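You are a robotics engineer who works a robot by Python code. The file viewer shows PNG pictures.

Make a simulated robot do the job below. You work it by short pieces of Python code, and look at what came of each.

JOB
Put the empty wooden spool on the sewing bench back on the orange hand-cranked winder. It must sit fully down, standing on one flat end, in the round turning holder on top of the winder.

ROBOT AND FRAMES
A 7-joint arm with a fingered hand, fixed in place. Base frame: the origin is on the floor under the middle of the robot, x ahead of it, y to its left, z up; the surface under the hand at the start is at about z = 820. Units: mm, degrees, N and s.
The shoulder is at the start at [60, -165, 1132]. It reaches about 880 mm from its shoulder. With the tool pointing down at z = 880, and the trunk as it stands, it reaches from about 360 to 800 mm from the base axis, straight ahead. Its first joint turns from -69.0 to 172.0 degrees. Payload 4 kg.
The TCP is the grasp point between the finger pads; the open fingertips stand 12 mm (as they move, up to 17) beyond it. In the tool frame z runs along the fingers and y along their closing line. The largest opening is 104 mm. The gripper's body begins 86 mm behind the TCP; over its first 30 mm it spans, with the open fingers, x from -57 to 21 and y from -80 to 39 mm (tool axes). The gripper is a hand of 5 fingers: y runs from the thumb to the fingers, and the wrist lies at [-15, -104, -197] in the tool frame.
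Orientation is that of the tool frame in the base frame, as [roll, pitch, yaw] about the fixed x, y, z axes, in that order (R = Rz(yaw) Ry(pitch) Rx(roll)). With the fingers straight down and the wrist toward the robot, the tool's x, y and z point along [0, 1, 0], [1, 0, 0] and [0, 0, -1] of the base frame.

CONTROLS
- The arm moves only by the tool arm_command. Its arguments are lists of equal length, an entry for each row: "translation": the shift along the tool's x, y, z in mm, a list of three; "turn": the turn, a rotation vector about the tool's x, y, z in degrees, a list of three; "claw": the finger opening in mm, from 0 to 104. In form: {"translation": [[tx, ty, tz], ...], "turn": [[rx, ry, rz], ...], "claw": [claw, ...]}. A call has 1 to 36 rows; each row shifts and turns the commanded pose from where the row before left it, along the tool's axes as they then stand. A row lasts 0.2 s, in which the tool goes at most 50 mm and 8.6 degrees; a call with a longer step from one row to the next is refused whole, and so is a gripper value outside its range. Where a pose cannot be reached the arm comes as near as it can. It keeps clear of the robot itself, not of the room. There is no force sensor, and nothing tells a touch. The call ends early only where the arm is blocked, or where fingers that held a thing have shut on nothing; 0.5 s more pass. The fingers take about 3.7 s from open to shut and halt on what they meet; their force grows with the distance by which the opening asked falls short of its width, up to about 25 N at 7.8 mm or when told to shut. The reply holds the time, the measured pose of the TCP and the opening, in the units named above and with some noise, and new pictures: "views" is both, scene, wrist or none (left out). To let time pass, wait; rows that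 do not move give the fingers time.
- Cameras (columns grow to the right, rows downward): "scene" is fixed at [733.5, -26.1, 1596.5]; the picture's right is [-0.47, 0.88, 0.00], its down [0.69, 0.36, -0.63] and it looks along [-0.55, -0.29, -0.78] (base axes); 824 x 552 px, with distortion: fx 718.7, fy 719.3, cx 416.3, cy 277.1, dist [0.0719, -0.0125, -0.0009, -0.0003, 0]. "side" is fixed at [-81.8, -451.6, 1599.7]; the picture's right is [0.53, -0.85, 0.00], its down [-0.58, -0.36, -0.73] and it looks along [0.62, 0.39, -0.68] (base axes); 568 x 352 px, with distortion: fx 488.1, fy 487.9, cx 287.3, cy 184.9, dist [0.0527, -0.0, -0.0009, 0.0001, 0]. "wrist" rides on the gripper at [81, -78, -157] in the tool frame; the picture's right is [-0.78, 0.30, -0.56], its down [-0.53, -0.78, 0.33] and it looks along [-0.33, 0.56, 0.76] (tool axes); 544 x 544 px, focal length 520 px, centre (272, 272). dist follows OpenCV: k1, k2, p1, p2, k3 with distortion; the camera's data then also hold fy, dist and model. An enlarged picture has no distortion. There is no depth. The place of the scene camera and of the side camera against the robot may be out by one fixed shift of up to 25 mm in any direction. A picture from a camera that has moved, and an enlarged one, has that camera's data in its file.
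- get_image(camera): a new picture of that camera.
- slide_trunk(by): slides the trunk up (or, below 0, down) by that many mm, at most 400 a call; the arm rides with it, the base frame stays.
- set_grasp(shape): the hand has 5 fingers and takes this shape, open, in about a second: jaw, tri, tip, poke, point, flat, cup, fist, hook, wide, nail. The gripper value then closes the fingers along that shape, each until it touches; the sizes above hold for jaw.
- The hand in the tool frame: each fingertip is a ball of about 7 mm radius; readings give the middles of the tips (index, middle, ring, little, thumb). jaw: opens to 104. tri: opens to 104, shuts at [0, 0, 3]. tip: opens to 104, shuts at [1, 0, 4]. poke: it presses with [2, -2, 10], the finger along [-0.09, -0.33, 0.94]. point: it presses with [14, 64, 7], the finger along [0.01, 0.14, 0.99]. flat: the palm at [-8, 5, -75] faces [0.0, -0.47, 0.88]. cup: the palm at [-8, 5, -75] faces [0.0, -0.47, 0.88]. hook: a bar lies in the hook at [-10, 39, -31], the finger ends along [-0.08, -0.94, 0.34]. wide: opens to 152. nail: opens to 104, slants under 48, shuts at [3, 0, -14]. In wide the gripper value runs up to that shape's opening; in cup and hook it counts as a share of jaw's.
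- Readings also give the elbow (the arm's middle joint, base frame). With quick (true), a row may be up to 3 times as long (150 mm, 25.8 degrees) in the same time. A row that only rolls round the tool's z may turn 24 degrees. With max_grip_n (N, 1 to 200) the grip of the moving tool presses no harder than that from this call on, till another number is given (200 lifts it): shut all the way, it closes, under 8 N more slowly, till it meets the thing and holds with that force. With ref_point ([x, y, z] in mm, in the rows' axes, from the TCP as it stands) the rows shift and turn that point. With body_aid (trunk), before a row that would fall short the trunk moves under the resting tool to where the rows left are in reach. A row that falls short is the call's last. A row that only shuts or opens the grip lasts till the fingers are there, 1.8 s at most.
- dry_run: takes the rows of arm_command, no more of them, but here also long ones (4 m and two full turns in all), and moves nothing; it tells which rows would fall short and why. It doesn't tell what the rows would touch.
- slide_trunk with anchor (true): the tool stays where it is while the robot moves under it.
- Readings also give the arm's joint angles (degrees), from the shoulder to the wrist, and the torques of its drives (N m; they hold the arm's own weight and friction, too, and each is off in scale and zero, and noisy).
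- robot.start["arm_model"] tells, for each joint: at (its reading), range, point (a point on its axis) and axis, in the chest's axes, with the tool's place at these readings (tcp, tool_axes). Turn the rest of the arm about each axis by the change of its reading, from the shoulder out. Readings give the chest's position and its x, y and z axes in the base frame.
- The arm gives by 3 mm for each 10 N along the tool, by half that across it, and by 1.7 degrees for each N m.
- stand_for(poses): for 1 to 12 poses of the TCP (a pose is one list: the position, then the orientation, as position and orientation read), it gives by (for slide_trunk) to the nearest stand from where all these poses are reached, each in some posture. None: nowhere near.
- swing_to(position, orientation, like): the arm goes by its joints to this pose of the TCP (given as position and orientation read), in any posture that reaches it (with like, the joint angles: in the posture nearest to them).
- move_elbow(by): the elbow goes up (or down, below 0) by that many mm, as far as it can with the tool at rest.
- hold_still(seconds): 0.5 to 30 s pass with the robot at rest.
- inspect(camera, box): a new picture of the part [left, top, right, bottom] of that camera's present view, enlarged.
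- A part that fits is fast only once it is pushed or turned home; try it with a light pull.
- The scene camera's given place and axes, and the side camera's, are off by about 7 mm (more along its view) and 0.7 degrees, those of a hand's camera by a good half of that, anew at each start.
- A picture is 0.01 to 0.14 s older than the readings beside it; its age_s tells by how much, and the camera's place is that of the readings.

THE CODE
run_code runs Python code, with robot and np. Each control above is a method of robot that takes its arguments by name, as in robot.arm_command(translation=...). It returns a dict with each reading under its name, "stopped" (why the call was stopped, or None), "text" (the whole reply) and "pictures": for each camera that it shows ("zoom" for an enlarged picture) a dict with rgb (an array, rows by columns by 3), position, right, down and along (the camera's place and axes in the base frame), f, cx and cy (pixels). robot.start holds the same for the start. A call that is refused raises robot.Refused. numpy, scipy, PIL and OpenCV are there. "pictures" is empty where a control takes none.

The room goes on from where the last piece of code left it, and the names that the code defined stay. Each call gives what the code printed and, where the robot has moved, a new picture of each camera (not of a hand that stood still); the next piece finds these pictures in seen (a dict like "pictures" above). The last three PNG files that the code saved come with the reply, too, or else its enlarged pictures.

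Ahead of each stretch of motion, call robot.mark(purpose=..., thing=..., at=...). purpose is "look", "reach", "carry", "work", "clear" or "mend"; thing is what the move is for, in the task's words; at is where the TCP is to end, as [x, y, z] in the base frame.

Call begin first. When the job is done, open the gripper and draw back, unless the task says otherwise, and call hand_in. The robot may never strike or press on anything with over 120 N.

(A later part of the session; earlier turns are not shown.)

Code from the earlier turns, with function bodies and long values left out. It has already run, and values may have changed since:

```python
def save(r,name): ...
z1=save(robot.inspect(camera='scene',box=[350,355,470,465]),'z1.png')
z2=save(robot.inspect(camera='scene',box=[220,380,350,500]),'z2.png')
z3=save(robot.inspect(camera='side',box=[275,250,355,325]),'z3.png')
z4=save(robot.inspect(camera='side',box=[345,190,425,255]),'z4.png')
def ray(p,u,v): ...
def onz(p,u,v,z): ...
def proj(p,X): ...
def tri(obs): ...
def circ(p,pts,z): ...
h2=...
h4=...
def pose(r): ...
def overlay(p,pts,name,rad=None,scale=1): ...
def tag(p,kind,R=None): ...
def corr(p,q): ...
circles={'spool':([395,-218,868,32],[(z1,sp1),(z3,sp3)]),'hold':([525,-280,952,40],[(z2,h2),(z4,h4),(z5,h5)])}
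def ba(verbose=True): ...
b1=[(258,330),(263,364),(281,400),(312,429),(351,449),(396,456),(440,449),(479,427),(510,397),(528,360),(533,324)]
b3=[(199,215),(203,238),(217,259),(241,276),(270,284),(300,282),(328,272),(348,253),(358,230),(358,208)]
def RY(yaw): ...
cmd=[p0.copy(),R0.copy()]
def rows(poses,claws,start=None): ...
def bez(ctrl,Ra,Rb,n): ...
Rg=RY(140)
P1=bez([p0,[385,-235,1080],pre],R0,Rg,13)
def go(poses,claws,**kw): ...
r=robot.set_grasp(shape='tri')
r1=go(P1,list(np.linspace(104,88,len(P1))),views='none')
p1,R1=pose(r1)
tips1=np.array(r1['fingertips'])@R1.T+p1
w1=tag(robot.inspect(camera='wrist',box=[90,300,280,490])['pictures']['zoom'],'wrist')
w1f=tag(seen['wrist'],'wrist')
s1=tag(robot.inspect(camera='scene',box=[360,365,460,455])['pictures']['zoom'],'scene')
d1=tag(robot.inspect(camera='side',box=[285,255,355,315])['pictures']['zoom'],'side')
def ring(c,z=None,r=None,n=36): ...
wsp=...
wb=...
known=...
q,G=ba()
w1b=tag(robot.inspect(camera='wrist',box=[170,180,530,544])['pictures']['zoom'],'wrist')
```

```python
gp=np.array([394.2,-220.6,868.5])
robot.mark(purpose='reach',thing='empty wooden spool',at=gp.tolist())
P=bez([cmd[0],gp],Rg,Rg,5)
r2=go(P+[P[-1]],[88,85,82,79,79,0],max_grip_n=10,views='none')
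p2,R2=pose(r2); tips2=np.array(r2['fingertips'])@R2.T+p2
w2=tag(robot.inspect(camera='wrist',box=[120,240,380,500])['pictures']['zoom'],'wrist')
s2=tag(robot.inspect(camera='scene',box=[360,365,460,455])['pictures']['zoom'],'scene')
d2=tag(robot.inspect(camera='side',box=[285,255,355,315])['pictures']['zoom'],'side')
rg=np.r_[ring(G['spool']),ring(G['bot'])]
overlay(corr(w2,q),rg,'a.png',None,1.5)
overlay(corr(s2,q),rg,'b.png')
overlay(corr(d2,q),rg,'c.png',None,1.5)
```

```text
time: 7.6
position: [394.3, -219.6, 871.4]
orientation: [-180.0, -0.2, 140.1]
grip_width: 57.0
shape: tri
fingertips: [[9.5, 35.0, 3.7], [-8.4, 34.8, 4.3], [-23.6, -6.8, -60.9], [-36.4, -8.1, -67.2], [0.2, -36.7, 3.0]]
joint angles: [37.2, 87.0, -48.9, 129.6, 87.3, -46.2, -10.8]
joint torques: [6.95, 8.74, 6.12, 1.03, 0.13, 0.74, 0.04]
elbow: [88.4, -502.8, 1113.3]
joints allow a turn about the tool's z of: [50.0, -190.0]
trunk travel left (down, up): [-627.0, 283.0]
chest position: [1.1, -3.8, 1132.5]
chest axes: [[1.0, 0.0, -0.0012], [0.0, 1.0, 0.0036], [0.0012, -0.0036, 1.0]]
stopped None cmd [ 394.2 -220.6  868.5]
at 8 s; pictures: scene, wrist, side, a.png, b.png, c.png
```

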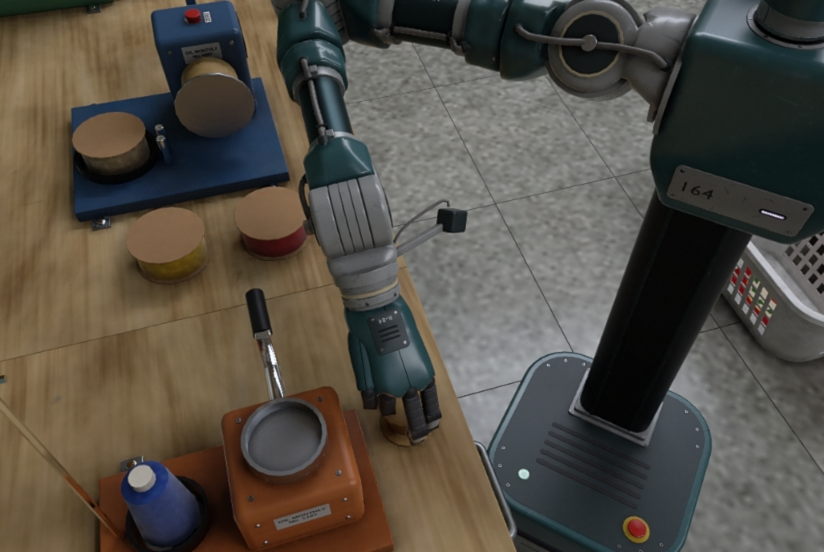

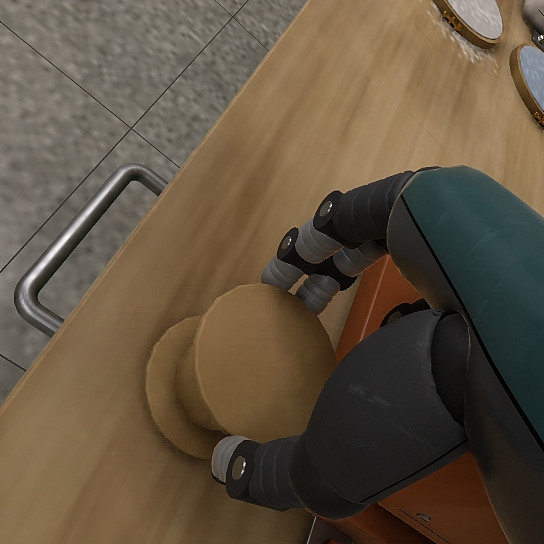

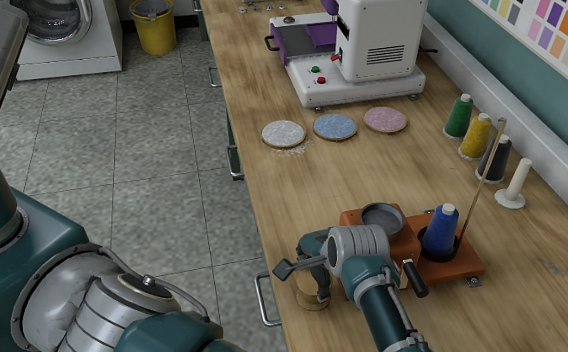

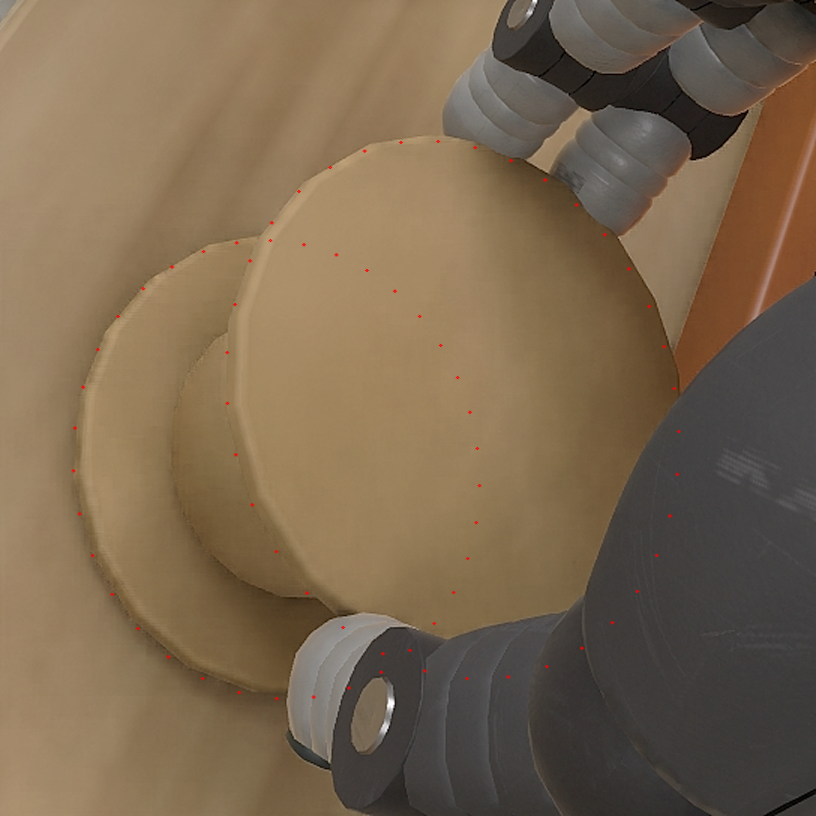

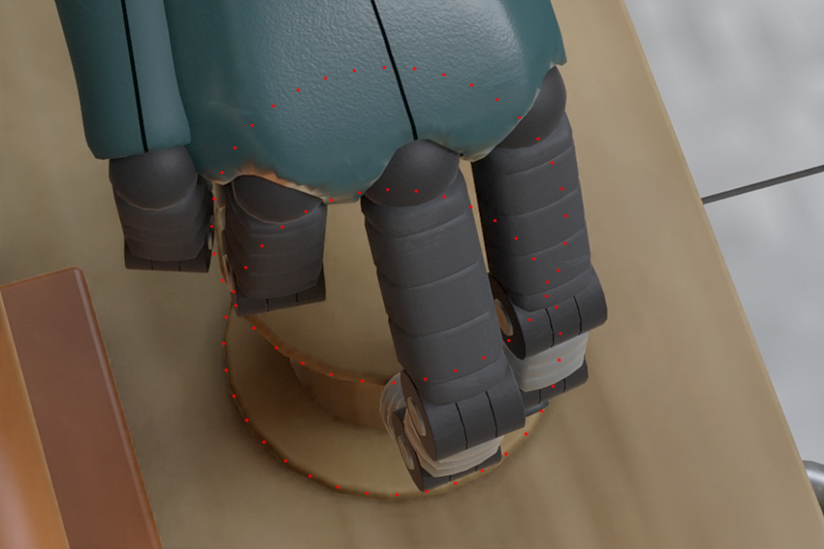

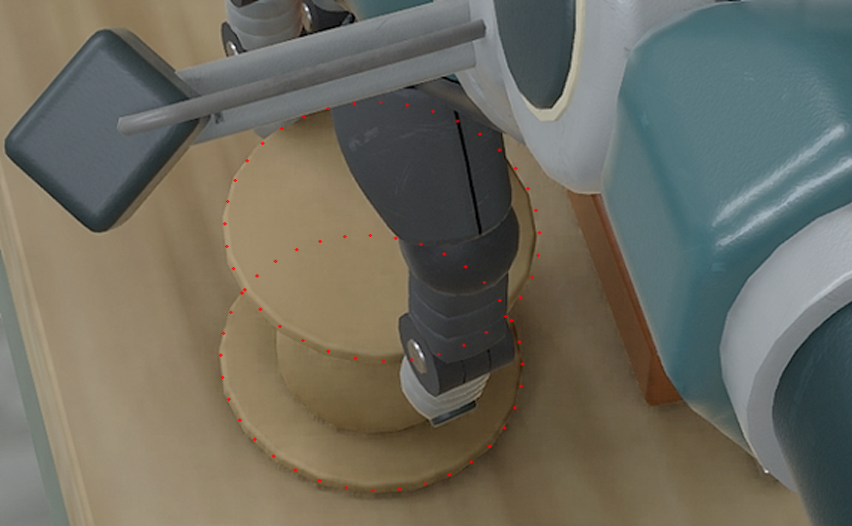

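```python
robot.mark(purpose='carry',thing='empty wooden spool',at=[521,-281.4,991])
r3=go(bez([cmd[0],cmd[0]+[0,0,32]],Rg,Rg,4),0,views='none')
p3,R3=pose(r3)
w3=tag(robot.inspect(camera='wrist',box=[120,240,380,500])['pictures']['zoom'],'wrist')
d3=tag(robot.inspect(camera='side',box=[285,245,355,305])['pictures']['zoom'],'side')
rg_t=(rg-p2)@R2
overlay(corr(w3,q),rg_t@R3.T+p3,'a.png',None,1.5)
overlay(corr(d3,q),rg_t@R3.T+p3,'b.png',None,1.5)
```

```text
time: 9.0
position: [394.5, -218.3, 903.0]
orientation: [-180.0, -0.2, 140.1]
grip_width: 57.3
shape: tri
fingertips: [[8.1, 36.9, 3.7], [-9.4, 36.5, 3.7], [-24.5, -5.3, -65.2], [-37.0, -6.3, -71.1], [0.2, -36.7, 3.0]]
joint angles: [40.2, 87.6, -45.6, 130.5, 91.2, -50.7, -10.2]
joint torques: [7.85, 8.63, 6.45, 0.4, 0.22, 0.69, 0.0]
elbow: [88.7, -505.3, 1118.8]
joints allow a turn about the tool's z of: [40.0, -190.0]
trunk travel left (down, up): [-627.0, 283.0]
chest position: [1.2, -3.9, 1132.5]
chest axes: [[1.0, 0.0, -0.0013], [0.0, 1.0, 0.0036], [0.0013, -0.0036, 1.0]]
stopped None cmd [ 394.2 -220.6  900.5]
at 9 s; pictures: scene, wrist, side, a.png, b.png
```

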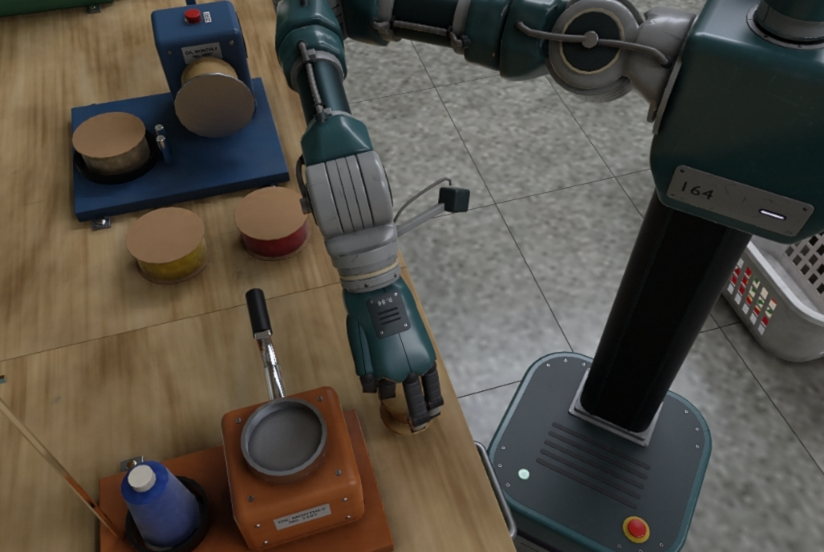

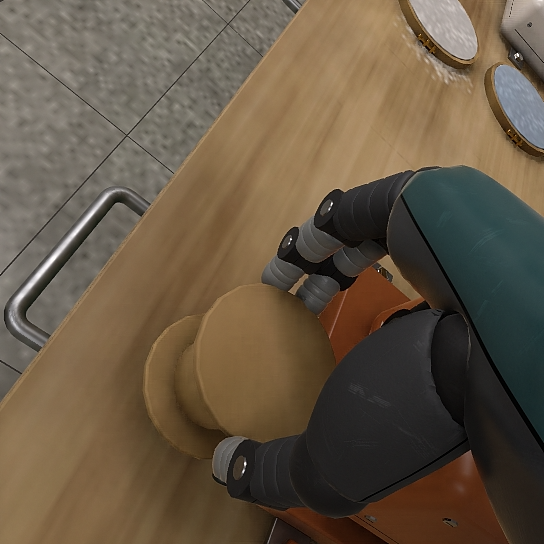

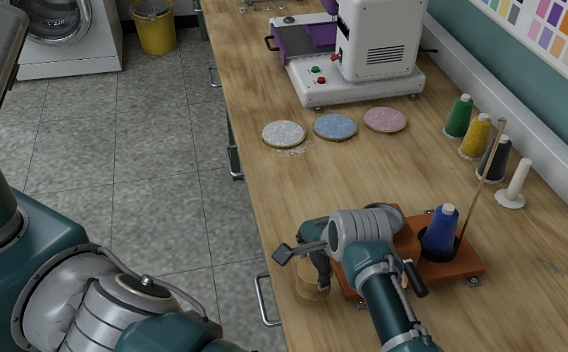

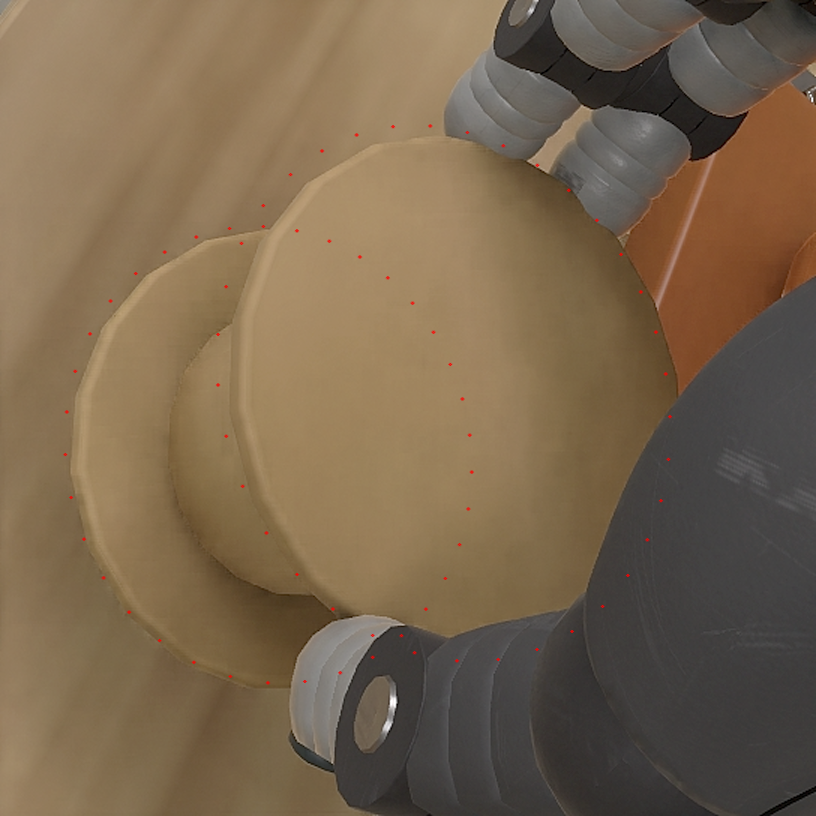

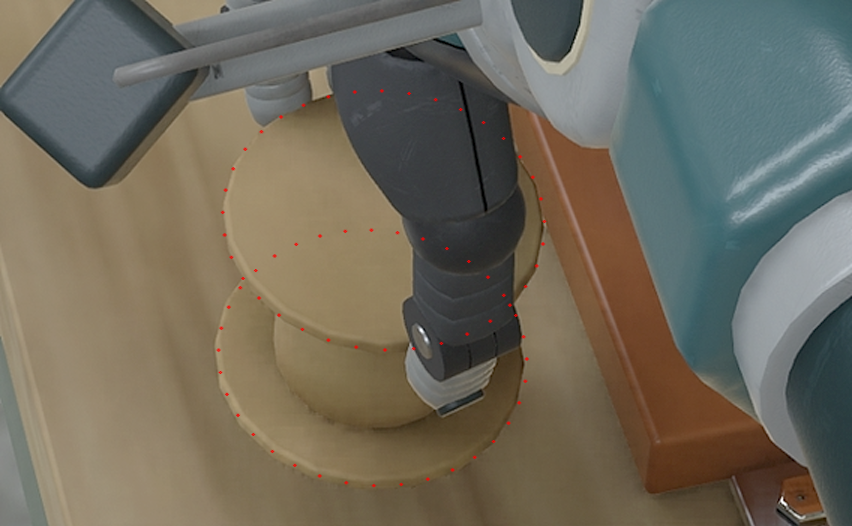

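```python
hv=np.array([520.5,-282.3,1015])
P=bez([cmd[0],[394,-220,1030],[470,-258,1075],hv],Rg,Rg,12)
for p,_ in P:
    d=p[:2]-G['hold'][:2]; u=(-d[0]+d[1])/2**.5
    assert (u>55+32+10 or p[2]-50>945) and (np.linalg.norm(d)>40+32+10 or p[2]-50>963),p
r4=go(P,0,views='none')
p4,R4=pose(r4)
w4=tag(robot.inspect(camera='wrist',box=[100,250,360,510])['pictures']['zoom'],'wrist')
s4=tag(robot.inspect(camera='scene',box=[220,380,350,500])['pictures']['zoom'],'scene')
d4=tag(robot.inspect(camera='side',box=[345,180,425,250])['pictures']['zoom'],'side')
hr=np.r_[ring(G['hold']),ring(G['hold'],r=35.7)]
overlay(corr(w4,q),hr,'a.png',None,1.5)
overlay(corr(s4,q),hr,'b.png')
overlay(corr(d4,q),hr,'c.png',None,1.5)
```

```text
time: 11.7
position: [521.4, -281.2, 1015.7]
orientation: [-180.0, -0.2, 140.1]
grip_width: 57.2
shape: tri
fingertips: [[8.1, 36.9, 3.7], [-9.4, 36.5, 3.7], [-24.5, -5.3, -65.2], [-37.0, -6.3, -71.1], [0.2, -36.7, 3.0]]
joint angles: [61.1, 66.6, -37.8, 99.1, 96.7, -82.3, -22.1]
joint torques: [12.64, 5.1, 6.81, 1.31, 0.27, 0.82, 0.08]
elbow: [195.2, -471.0, 1074.5]
joints allow a turn about the tool's z of: [200.0, -140.0]
trunk travel left (down, up): [-627.0, 283.0]
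chest position: [2.4, -4.8, 1133.4]
chest axes: [[1.0, 0.0, -0.0021], [0.0, 1.0, 0.0037], [0.0021, -0.0037, 1.0]]
stopped None cmd [ 520.5 -282.3 1015. ]
at 12 s; pictures: scene, wrist, side, a.png, b.png, c.png
```

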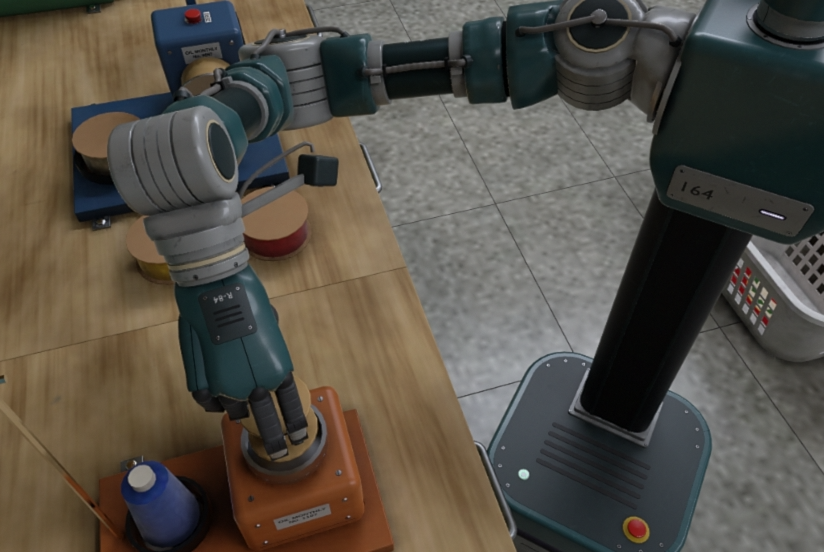

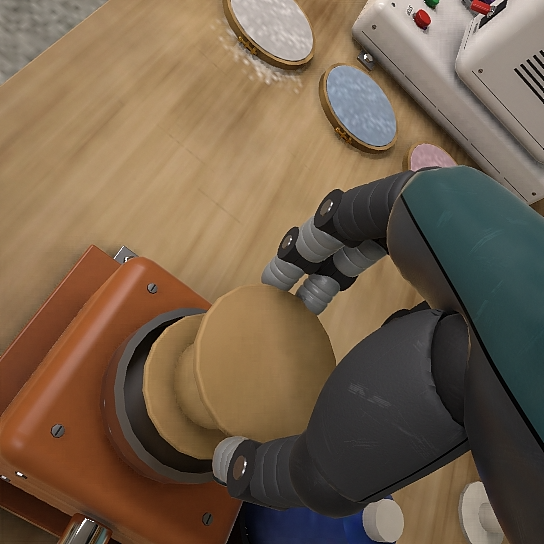

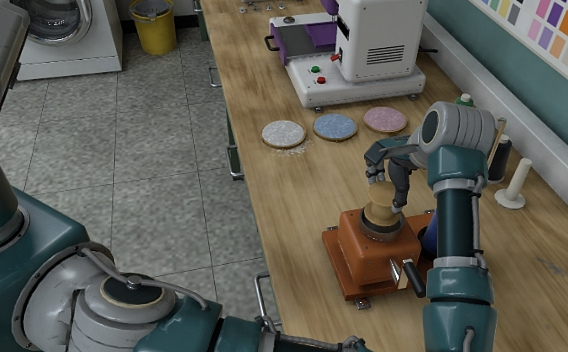

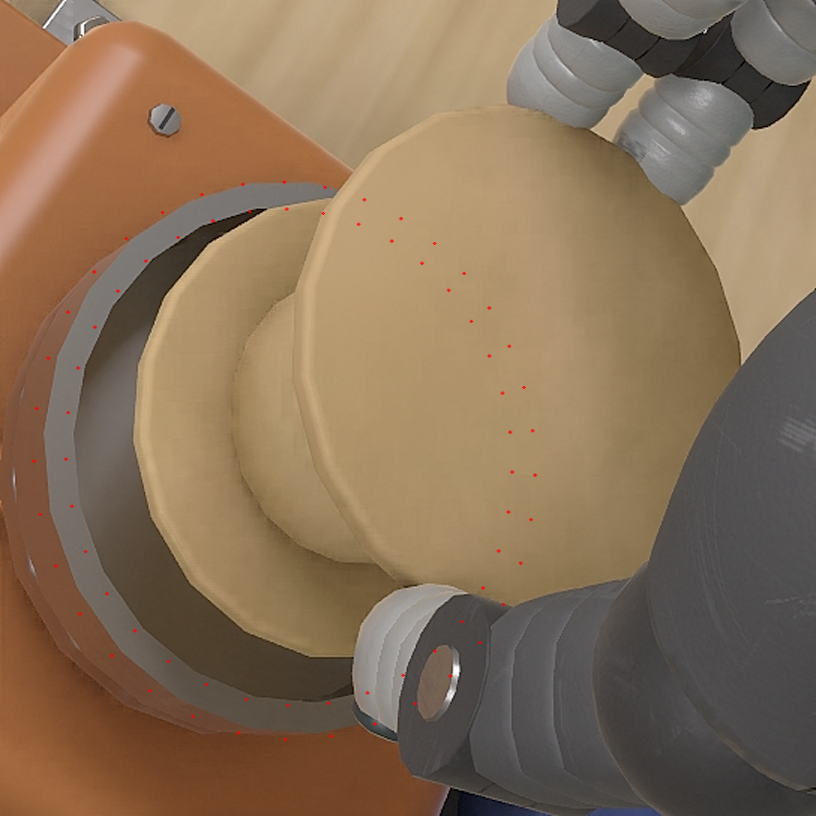

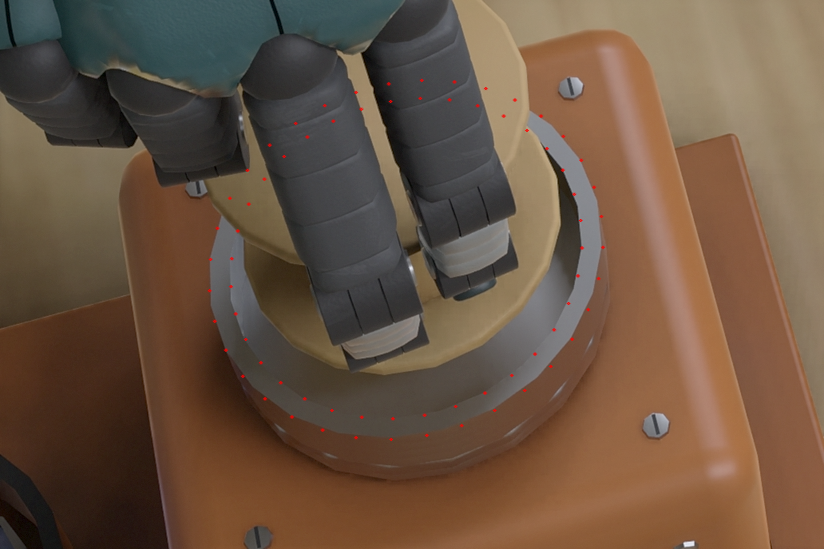

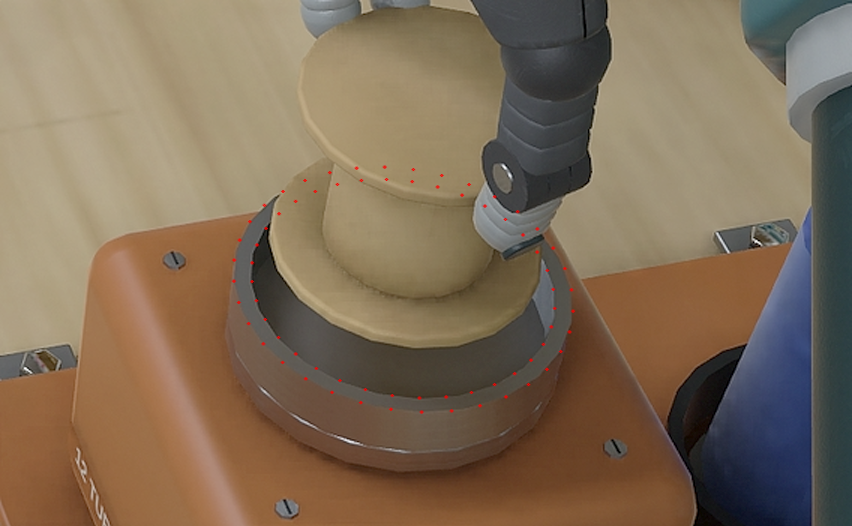

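```python
k=lambda L:[(u/1.5,v/1.5) for u,v in L]
bs=[(553,165),(559,205),(553,251),(534,295),(500,332),(455,358),(405,371),(350,368),(305,351),(268,321),(247,283)]
bd=k([(286,190),(274,214),(273,240),(283,271),(305,298),(338,321),(378,336),(420,342),(462,336),(500,321),(525,300),(538,274)])
bw=k([(270,209),(213,241),(169,292),(146,360),(141,435),(158,510),(196,577),(250,626),(316,652)])
hw=k([(303,184),(247,183),(191,201),(138,235),(93,286),(60,353),(44,427),(50,504),(74,580),(117,647),(175,698),(240,729),(307,733)])
for z in (964,967,970,973): print(z,circ(corr(s4,q),bs,z),circ(corr(d4,q),bd,z),circ(corr(w4,q),bw,z))
print('holder',circ(corr(z2,q),h2,955.3),circ(corr(z4,q),h4,955.3),circ(corr(w4,q),hw,955.3))
td=k([(301,70),(315,42),(342,21),(380,9),(425,6),(470,13),(302,102),(322,137),(357,165),(399,187),(443,196)])
print('top',circ(corr(d4,q),td,1014.5))
```

```text
964 (array([ 519.1, -282.5,   32.2]), np.float64(0.32)) (array([ 525.6, -278.8,   31.4]), np.float64(0.31)) (array([ 525.6, -279.8,   32.7]), np.float64(0.28))
967 (array([ 520.2, -281.3,   32. ]), np.float64(0.32)) (array([ 522.7, -279.6,   31.3]), np.float64(0.31)) (array([ 523.9, -279.9,   32.3]), np.float64(0.28))
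970 (array([ 521.2, -280.1,   31.8]), np.float64(0.32)) (array([ 519.8, -280.5,   31.1]), np.float64(0.31)) (array([ 522.3, -280.1,   31.8]), np.float64(0.27))
973 (array([ 522.3, -278.8,   31.7]), np.float64(0.32)) (array([ 516.9, -281.3,   31. ]), np.float64(0.31)) (array([ 520.6, -280.2,   31.3]), np.float64(0.27))
holder (array([ 521. , -281.3,   40. ]), np.float64(0.46)) (array([ 521.1, -281.5,   39.8]), np.float64(0.76)) (array([ 522.3, -281.5,   39.8]), np.float64(0.3))
top (array([ 523.4, -280.5,   31.2]), np.float64(0.71))
at 12 s; pictures: none, as the robot has not moved
```

```python
pl=cmd[0]+[0,-1.1,-26.2]
r5=go(bez([cmd[0],cmd[0]+[0,-1.1,-6],pl],Rg,Rg,6),0,views='none')
p5,R5=pose(r5)
w5=tag(robot.inspect(camera='wrist',box=[100,250,360,510])['pictures']['zoom'],'wrist')
s5=tag(robot.inspect(camera='scene',box=[220,380,350,500])['pictures']['zoom'],'scene')
d5=tag(robot.inspect(camera='side',box=[345,180,425,250])['pictures']['zoom'],'side')
ex=np.r_[ring(G['hold'],944.3,32),ring(G['hold'],990,32)]
overlay(corr(w5,q),ex,'a.png',None,1.5)
overlay(corr(s5,q),ex,'b.png')
overlay(corr(d5,q),ex,'c.png',None,1.5)
```

```text
time: 13.2
position: [520.6, -282.5, 991.4]
orientation: [-180.0, -0.2, 140.1]
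grip_width: 56.2
shape: tri
fingertips: [[8.2, 34.8, 4.4], [-8.7, 34.4, 3.9], [-24.3, -4.0, -64.9], [-37.0, -6.3, -71.1], [1.7, -38.1, 2.6]]
joint angles: [57.2, 67.8, -38.1, 99.9, 96.3, -78.7, -23.7]
joint torques: [12.67, 6.39, 6.68, 1.35, 0.28, 0.52, 0.06]
elbow: [186.0, -473.9, 1070.3]
joints allow a turn about the tool's z of: [190.0, -140.0]
trunk travel left (down, up): [-627.0, 283.0]
chest position: [2.3, -4.8, 1133.5]
chest axes: [[1.0, 0.0, -0.002], [0.0, 1.0, 0.0037], [0.002, -0.0037, 1.0]]
stopped None cmd [ 520.5 -283.4  988.8]
at 13 s; pictures: scene, wrist, side, a.png, b.png, c.png
```

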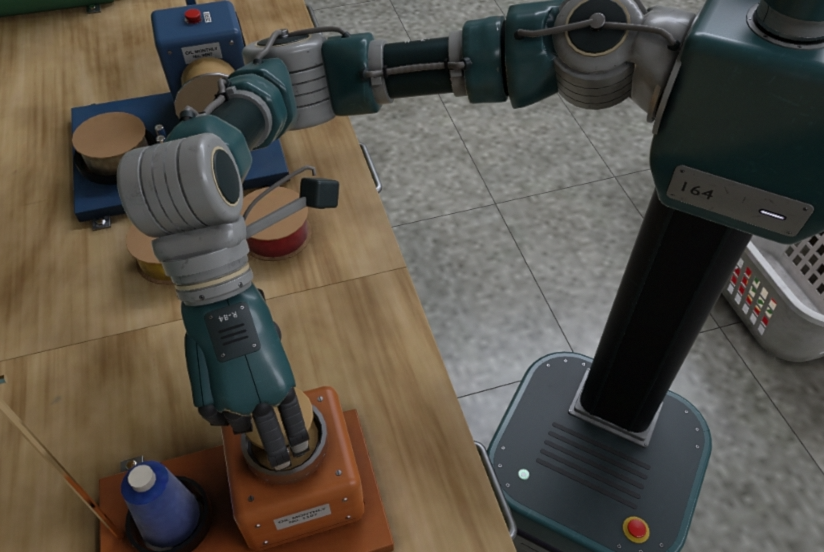

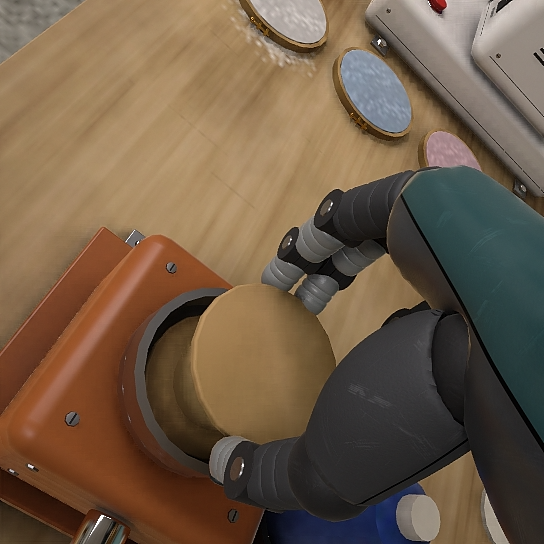

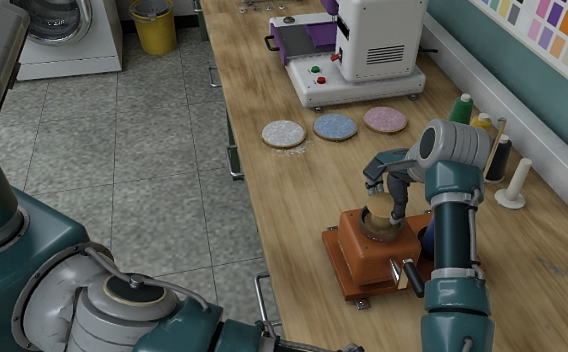

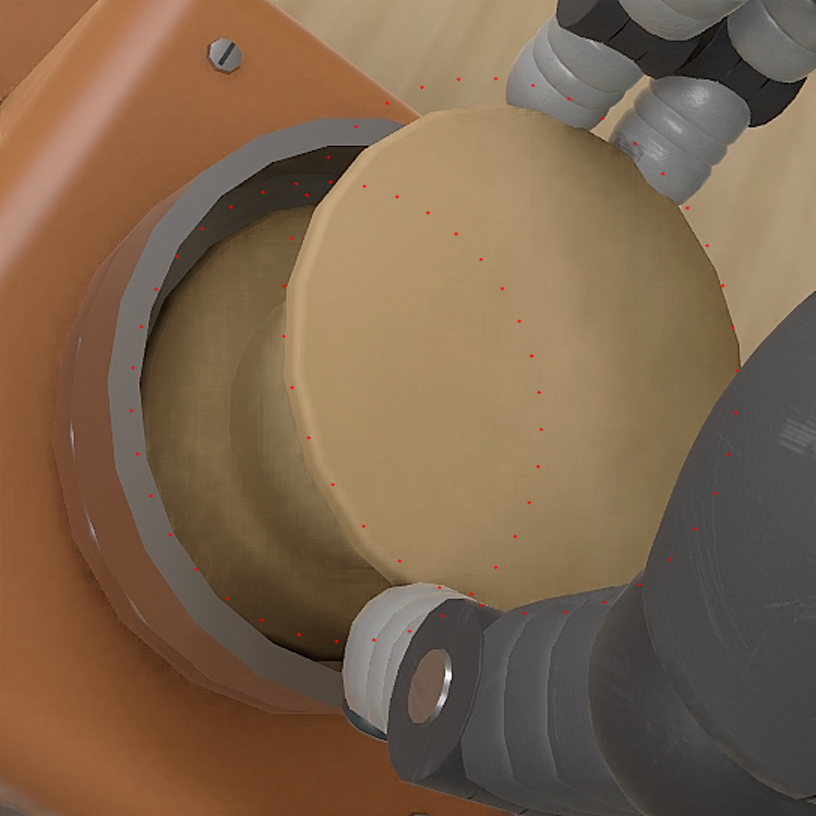

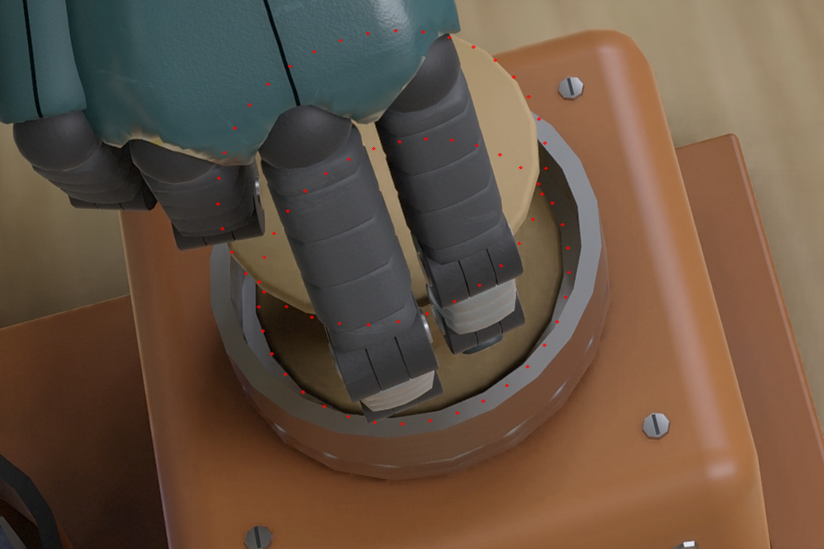

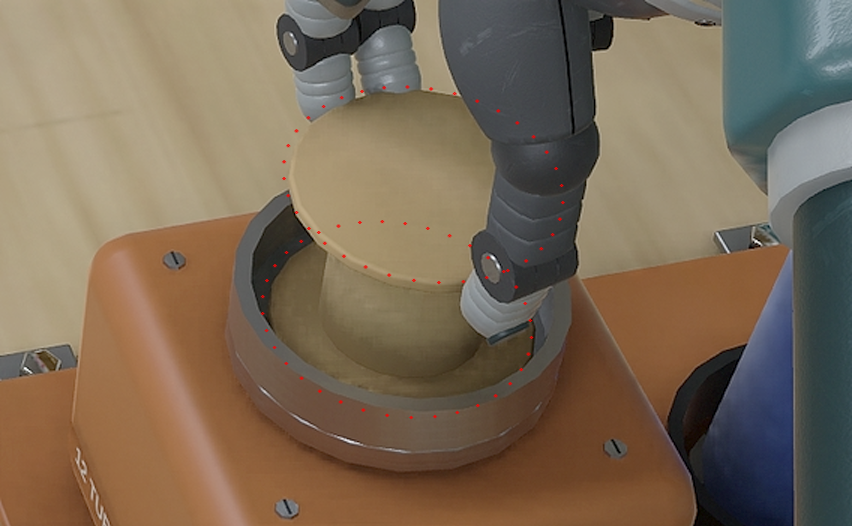

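```python
end=np.array([480,-320,1125.])
robot.mark(purpose='clear',thing='empty wooden spool',at=end.tolist())
P=[(cmd[0].copy(),Rg)]+bez([cmd[0],cmd[0]+[0,0,90],end],Rg,Rg,7)
r6=go(P,88,views='none')
s6=tag(robot.inspect(camera='scene',box=[220,380,350,500])['pictures']['zoom'],'scene')
d6=tag(robot.inspect(camera='side',box=[345,180,425,250])['pictures']['zoom'],'side')
overlay(corr(s6,q),ex,'b.png')
overlay(corr(d6,q),ex,'c.png',None,1.5)
```

```text
time: 16.4
position: [480.5, -318.8, 1127.9]
orientation: [-180.0, -0.1, 140.1]
grip_width: 88.1
shape: tri
fingertips: [[8.6, 50.9, 3.7], [-8.6, 50.9, 3.9], [-24.6, -6.7, -56.6], [-37.3, -9.1, -62.0], [-0.1, -51.1, 3.2]]
joint angles: [75.6, 68.3, -34.7, 94.8, 103.3, -98.1, -20.2]
joint torques: [11.48, 2.62, 5.63, 0.08, 0.22, 0.73, 0.05]
elbow: [194.9, -473.4, 1114.2]
joints allow a turn about the tool's z of: [180.0, -60.0]
trunk travel left (down, up): [-627.0, 283.0]
chest position: [2.4, -4.8, 1130.9]
chest axes: [[1.0, 0.0, -0.0019], [0.0, 1.0, 0.0038], [0.0019, -0.0038, 1.0]]
stopped None cmd [ 480. -320. 1125.]
at 16 s; pictures: scene, wrist, side, b.png, c.png
```

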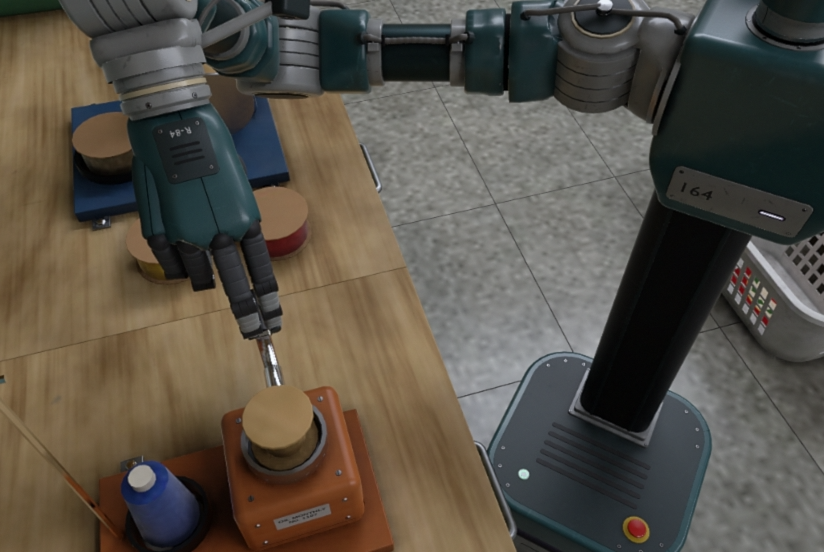

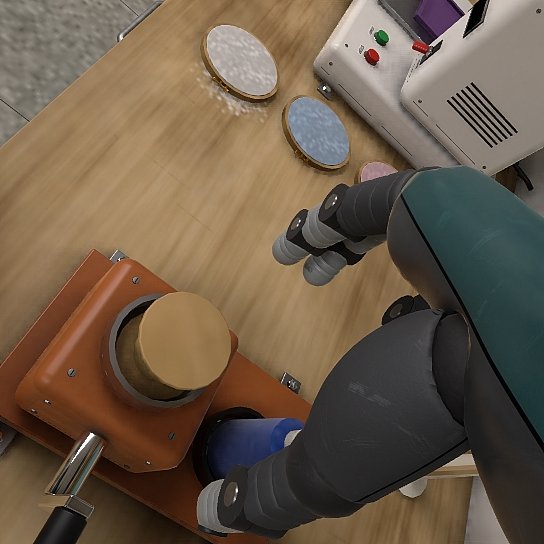

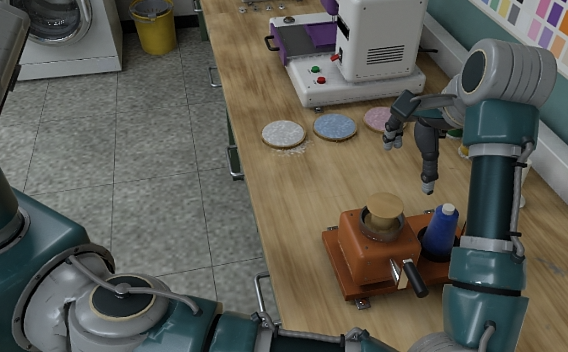

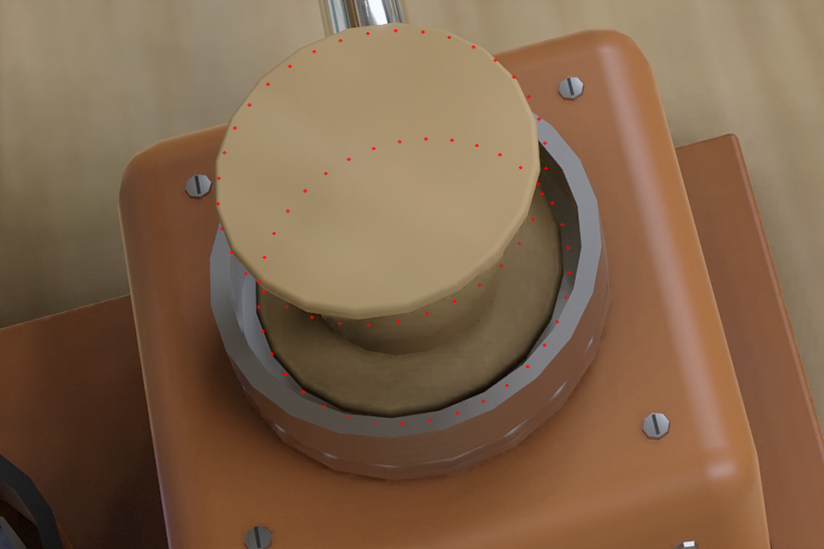

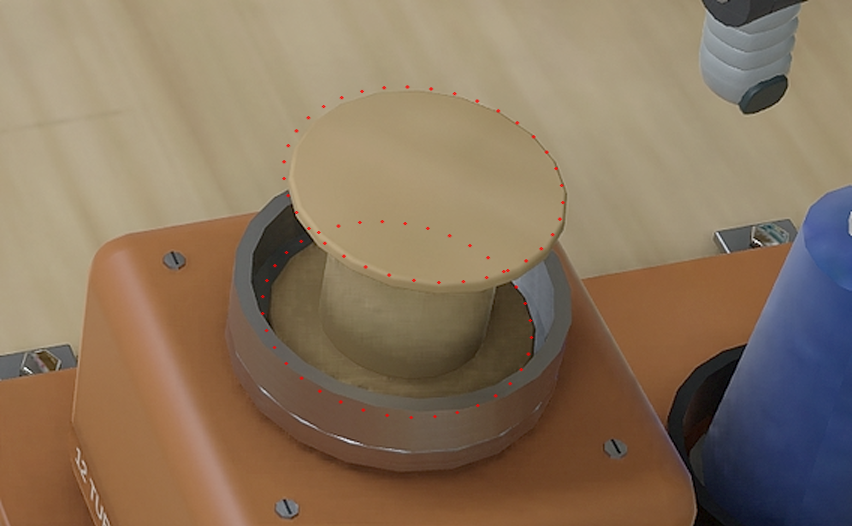

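Request:
hand_in()

```text
Handed in.
```

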